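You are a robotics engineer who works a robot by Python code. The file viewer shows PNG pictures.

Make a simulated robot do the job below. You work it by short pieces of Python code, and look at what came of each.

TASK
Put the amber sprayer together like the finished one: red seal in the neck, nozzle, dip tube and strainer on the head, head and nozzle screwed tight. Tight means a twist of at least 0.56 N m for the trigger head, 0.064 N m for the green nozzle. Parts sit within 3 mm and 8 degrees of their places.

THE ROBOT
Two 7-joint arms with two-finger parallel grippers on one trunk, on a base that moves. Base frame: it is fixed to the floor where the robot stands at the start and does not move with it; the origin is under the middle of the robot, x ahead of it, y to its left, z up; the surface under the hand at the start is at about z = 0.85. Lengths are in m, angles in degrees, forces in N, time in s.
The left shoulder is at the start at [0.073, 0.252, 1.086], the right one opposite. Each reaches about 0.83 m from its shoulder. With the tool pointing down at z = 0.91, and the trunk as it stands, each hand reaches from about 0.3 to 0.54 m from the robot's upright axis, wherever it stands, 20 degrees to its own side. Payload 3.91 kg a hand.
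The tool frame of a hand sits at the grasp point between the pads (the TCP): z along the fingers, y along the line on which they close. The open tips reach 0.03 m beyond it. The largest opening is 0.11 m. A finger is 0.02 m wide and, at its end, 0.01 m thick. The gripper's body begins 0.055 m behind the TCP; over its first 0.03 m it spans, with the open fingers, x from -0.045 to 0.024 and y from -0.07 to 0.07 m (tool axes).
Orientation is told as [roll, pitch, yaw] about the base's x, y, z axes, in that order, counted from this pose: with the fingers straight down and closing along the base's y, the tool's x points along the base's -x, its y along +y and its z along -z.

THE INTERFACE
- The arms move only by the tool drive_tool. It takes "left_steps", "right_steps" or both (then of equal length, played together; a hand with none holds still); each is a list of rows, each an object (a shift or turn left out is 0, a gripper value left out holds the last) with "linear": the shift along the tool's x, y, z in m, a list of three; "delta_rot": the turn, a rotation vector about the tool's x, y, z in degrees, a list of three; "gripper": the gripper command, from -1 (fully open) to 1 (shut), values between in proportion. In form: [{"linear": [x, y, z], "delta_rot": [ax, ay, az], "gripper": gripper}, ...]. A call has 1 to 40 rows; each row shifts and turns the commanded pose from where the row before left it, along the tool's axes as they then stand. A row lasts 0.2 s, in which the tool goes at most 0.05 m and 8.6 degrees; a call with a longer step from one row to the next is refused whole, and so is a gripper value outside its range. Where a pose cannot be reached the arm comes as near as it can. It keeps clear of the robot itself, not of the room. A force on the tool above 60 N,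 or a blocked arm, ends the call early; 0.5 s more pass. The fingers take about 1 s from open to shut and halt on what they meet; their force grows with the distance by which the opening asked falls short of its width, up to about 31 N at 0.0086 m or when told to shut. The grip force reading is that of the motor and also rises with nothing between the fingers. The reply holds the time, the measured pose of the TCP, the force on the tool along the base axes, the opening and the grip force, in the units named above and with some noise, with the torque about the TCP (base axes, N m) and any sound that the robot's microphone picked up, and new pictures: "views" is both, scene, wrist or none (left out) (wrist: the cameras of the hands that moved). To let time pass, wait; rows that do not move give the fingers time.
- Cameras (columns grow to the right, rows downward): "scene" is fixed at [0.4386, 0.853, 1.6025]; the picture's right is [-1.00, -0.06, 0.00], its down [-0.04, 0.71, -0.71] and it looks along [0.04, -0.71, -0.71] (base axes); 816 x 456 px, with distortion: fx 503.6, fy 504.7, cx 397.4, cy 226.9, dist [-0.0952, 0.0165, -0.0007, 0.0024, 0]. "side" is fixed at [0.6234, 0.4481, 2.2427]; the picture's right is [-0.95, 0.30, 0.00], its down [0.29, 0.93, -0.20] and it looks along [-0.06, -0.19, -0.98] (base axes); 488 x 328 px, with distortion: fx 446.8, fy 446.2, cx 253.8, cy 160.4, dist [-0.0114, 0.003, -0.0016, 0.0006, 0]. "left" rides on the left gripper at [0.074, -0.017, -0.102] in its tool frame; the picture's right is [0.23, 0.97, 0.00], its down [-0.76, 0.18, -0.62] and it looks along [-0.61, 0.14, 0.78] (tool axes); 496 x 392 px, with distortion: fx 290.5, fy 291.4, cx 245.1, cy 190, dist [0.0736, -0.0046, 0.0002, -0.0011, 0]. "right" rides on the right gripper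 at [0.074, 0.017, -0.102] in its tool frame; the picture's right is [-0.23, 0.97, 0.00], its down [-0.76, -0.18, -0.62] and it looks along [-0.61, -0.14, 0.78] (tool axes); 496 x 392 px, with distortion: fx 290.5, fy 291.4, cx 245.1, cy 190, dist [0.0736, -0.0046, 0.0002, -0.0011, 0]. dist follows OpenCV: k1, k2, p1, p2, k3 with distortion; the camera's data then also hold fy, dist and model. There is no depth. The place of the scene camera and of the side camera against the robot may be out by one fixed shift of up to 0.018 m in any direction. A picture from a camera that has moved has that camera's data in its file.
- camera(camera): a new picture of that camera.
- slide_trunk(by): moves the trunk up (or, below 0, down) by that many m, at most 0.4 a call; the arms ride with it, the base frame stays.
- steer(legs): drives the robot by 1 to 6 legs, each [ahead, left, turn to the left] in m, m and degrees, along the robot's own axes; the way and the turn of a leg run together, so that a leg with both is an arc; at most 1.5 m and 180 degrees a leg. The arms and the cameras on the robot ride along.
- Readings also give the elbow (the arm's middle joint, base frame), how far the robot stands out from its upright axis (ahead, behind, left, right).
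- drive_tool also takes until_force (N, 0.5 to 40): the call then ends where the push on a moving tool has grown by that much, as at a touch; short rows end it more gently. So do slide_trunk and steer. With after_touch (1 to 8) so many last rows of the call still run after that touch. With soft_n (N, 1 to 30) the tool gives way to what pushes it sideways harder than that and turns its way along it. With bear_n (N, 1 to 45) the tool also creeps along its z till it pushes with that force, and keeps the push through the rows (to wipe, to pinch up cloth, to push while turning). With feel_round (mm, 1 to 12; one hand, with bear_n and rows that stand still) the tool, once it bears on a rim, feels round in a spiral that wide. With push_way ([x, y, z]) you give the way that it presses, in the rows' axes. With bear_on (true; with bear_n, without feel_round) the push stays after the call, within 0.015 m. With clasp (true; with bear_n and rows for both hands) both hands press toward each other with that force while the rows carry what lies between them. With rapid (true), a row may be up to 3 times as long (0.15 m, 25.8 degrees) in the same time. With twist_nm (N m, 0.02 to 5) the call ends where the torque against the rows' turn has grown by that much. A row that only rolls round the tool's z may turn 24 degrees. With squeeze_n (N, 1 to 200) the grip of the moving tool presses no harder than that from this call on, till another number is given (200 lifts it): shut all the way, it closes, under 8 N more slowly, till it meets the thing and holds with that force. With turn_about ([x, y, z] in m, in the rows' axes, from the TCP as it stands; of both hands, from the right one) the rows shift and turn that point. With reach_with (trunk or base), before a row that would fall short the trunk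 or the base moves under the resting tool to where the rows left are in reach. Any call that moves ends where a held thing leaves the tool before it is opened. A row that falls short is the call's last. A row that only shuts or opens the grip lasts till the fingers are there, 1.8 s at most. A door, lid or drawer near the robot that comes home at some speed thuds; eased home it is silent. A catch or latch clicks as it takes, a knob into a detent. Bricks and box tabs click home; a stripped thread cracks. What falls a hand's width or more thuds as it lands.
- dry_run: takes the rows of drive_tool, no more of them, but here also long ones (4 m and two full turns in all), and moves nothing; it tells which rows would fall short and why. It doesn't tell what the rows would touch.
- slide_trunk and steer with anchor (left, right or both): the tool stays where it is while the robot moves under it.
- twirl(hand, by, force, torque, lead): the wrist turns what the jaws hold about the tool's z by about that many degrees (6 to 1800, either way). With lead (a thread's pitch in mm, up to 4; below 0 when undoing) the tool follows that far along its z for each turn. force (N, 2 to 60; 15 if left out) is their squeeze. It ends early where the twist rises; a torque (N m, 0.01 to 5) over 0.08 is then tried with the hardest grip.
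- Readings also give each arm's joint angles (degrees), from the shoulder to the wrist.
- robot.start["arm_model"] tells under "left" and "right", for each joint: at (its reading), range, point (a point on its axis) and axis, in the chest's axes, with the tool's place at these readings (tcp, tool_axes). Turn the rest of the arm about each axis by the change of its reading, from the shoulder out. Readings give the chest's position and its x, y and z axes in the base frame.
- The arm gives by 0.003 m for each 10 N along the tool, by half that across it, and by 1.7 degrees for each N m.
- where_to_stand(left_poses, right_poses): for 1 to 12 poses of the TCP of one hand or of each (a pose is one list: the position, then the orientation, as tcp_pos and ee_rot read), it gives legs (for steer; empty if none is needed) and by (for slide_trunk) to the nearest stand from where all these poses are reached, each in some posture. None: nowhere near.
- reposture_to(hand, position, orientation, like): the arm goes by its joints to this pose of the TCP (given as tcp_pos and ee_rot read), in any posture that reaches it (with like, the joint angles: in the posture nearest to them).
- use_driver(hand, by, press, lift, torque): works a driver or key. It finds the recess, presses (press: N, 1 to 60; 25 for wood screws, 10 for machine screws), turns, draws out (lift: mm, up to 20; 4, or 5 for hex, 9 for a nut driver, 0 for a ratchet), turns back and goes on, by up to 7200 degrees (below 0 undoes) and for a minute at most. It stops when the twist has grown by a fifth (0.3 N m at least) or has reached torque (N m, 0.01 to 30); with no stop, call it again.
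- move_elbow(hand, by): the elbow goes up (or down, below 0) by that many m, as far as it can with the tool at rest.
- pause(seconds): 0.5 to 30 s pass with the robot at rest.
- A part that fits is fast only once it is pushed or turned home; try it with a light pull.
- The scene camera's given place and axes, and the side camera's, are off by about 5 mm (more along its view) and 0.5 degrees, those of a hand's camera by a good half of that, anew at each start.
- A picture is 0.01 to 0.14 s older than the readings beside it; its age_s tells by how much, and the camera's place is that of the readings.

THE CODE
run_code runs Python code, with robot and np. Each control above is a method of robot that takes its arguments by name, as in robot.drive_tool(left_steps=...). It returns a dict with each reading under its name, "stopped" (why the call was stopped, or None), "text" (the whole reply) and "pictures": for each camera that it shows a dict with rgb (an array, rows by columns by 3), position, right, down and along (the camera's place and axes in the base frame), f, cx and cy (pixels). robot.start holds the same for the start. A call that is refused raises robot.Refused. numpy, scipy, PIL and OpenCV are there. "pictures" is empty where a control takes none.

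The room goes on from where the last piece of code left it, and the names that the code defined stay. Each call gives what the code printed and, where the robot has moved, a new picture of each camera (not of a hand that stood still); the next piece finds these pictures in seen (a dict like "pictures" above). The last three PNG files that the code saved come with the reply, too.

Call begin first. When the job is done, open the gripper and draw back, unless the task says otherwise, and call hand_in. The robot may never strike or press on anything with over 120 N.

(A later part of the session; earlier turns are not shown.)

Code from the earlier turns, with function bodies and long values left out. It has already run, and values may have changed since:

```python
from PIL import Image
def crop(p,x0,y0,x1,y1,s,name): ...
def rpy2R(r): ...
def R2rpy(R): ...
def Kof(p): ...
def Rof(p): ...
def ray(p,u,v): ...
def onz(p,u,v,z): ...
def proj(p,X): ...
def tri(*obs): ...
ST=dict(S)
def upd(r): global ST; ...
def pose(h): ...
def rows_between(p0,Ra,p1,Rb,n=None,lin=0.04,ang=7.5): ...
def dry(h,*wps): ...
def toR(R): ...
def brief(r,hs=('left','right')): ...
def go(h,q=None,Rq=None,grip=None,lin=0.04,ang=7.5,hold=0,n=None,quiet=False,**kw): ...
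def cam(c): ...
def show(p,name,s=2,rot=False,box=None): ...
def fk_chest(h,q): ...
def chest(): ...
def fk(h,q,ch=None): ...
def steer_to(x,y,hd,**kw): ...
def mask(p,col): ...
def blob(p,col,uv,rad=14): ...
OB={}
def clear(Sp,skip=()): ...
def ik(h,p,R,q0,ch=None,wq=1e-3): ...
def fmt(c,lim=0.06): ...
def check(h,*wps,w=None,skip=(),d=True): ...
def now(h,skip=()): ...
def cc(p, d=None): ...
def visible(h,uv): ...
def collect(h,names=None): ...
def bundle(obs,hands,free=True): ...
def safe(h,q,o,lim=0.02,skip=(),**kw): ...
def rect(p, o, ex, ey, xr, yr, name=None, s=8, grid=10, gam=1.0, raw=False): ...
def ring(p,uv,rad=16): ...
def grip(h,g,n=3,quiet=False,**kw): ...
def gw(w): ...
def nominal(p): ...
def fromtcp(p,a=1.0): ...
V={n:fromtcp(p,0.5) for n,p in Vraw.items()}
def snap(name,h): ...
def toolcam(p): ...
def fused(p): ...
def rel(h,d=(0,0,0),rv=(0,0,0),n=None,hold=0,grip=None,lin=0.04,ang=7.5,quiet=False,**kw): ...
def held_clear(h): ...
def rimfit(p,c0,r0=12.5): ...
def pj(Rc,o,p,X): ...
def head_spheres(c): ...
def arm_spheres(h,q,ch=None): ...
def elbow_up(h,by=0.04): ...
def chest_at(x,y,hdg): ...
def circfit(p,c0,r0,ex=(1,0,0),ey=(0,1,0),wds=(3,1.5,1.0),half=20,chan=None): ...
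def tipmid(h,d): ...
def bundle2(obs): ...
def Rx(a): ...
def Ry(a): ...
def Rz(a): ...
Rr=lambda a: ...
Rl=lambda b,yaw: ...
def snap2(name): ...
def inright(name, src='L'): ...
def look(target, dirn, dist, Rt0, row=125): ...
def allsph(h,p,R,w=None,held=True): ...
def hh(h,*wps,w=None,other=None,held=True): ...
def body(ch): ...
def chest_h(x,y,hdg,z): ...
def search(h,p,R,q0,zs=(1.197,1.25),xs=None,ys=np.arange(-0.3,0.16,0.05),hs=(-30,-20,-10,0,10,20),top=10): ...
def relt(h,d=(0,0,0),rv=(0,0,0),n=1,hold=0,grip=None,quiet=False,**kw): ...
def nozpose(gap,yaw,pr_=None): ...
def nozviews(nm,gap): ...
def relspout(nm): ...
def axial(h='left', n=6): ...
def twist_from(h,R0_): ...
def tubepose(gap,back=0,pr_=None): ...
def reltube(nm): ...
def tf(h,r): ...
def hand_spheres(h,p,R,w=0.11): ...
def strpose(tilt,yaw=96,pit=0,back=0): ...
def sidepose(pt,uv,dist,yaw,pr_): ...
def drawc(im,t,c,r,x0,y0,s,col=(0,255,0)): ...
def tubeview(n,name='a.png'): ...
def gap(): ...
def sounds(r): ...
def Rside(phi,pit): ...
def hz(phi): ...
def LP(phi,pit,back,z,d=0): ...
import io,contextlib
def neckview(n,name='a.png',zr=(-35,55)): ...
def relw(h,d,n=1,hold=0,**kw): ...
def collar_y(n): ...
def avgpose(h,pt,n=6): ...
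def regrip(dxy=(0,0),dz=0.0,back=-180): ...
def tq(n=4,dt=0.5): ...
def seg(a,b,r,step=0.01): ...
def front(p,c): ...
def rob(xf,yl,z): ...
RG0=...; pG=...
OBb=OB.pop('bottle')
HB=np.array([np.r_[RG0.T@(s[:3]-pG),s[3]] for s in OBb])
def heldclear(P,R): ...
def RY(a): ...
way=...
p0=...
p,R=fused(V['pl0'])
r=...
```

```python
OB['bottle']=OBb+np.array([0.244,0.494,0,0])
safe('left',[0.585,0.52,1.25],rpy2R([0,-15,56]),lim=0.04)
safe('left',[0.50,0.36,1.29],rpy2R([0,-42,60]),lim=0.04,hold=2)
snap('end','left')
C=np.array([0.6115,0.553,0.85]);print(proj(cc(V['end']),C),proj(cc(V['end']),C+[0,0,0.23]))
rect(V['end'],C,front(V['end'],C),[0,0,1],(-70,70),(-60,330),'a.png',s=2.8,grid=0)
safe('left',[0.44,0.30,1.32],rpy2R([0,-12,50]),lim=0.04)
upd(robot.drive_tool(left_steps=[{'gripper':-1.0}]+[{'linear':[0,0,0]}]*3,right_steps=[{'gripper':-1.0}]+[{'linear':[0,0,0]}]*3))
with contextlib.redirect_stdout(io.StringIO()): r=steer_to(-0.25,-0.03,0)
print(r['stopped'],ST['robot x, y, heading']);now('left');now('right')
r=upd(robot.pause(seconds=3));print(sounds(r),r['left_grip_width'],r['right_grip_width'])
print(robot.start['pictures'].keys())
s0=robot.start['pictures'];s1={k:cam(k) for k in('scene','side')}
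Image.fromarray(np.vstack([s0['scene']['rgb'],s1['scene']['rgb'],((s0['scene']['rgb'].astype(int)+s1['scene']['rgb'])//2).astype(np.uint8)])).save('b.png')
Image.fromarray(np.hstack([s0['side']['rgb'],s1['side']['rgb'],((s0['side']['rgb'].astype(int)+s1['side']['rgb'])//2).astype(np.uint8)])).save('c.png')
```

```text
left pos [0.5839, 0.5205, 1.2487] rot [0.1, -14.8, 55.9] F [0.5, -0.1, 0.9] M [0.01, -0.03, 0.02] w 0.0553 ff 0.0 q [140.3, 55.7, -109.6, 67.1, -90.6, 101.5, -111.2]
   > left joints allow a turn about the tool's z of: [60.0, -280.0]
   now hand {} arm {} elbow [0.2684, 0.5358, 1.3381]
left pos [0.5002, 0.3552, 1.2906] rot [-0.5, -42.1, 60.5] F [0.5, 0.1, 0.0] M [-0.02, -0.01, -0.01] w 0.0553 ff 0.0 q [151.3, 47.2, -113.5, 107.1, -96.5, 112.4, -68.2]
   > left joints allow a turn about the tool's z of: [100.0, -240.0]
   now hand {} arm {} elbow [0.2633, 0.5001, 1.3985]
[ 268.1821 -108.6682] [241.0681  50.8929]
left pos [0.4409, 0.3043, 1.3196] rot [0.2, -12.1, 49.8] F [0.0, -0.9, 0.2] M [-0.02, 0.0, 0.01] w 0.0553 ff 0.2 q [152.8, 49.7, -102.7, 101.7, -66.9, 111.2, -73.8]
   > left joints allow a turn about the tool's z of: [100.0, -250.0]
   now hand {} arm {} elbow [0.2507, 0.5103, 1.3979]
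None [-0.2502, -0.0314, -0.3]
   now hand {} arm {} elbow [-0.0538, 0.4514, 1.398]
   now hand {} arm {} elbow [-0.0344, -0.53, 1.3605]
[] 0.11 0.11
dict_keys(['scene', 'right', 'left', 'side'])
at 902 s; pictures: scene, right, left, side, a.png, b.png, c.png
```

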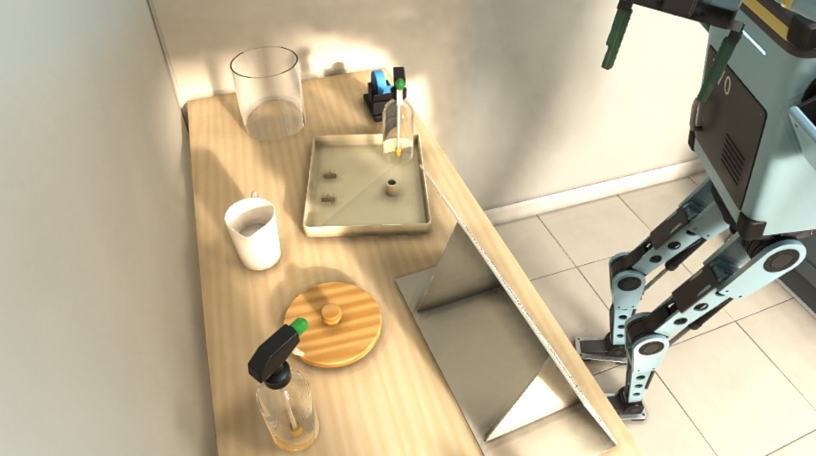

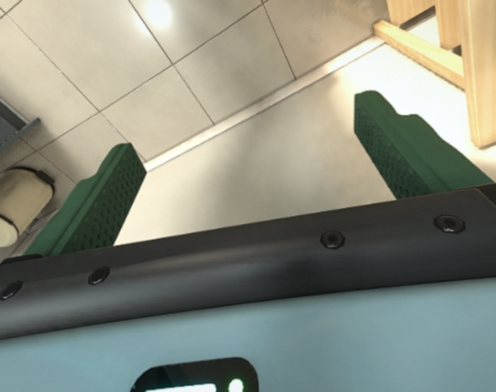

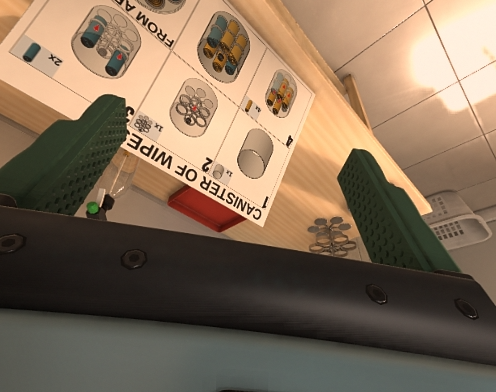

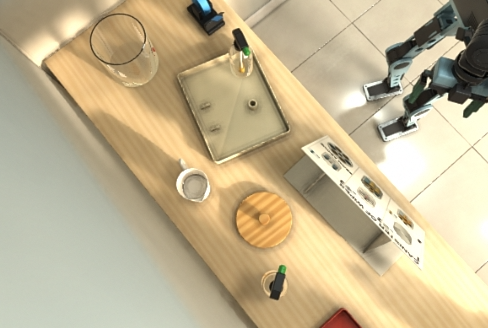

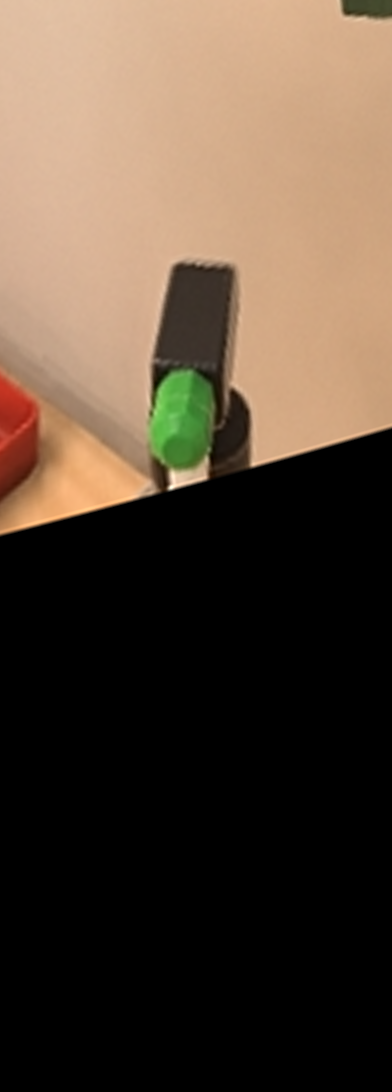

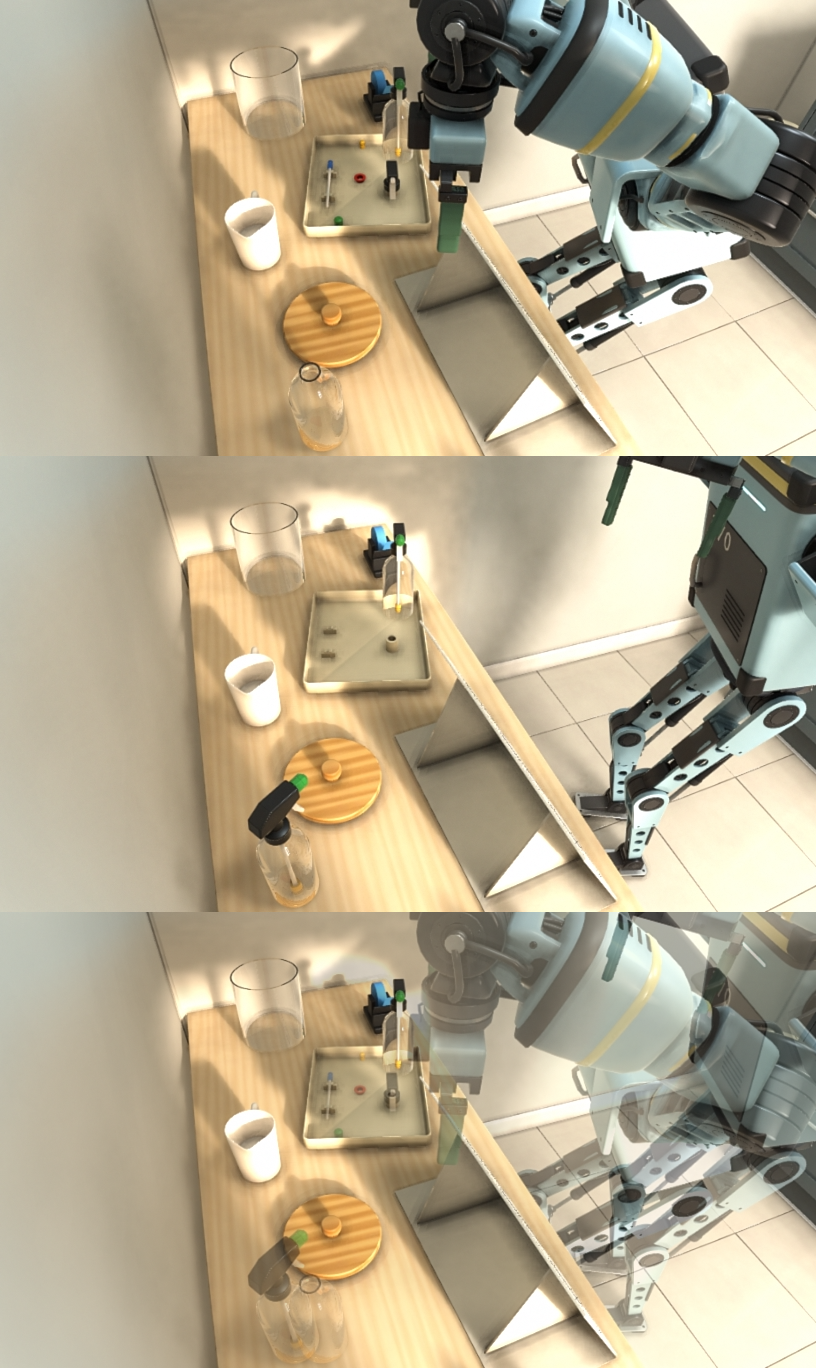

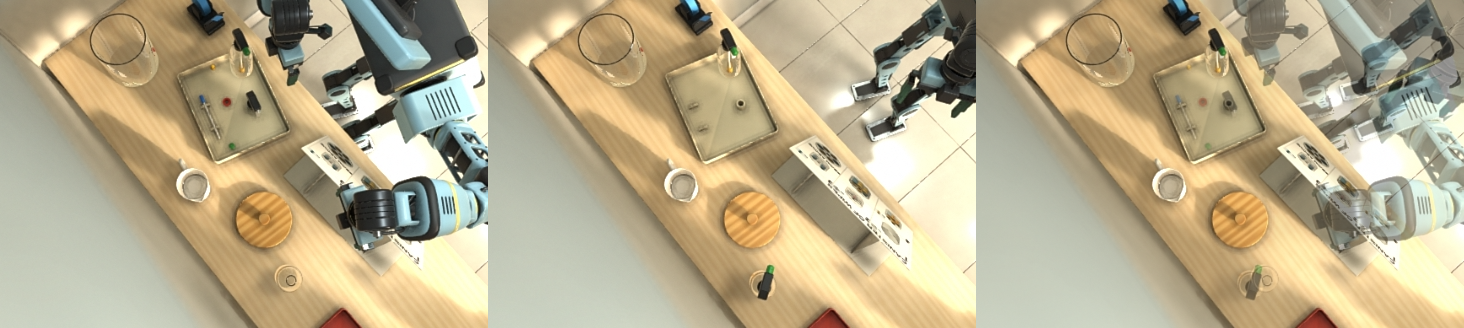

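```python
ims=[cam('scene')['rgb'].astype(float) for i in range(5)]
im=np.mean(ims,0).astype(np.uint8)
Image.fromarray(im[305:456,225:350]).resize((875,1057),Image.BICUBIC).save('a.png')
s=cam('scene')
for n,z in(('strainer',0.868),('collar',1.02),('top',1.0785)): print(n,proj(s,np.array([0.6115,0.553,z])))
```

```text
strainer [294.7659 427.3249]
collar [276.5638 378.1528]
top [267.8296 354.1755]
at 902 s; pictures: a.png
```

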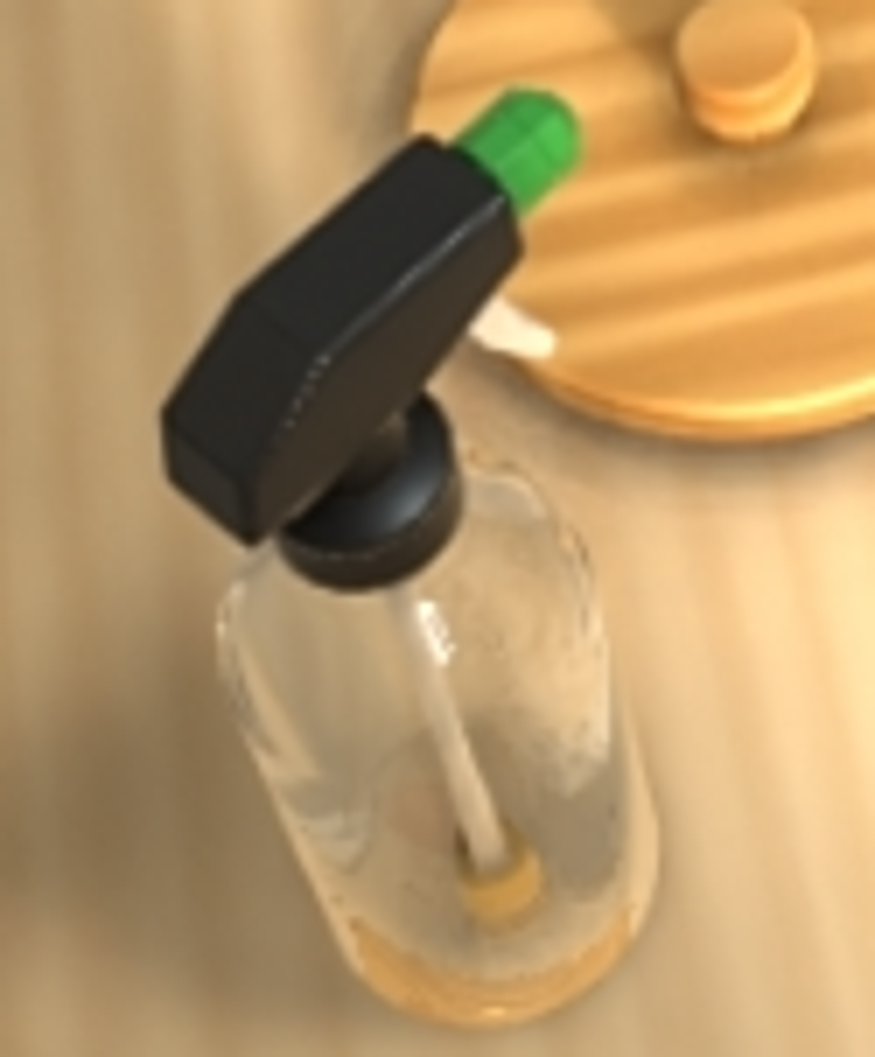

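Request:
hand_in()

```text
Handed in.
```

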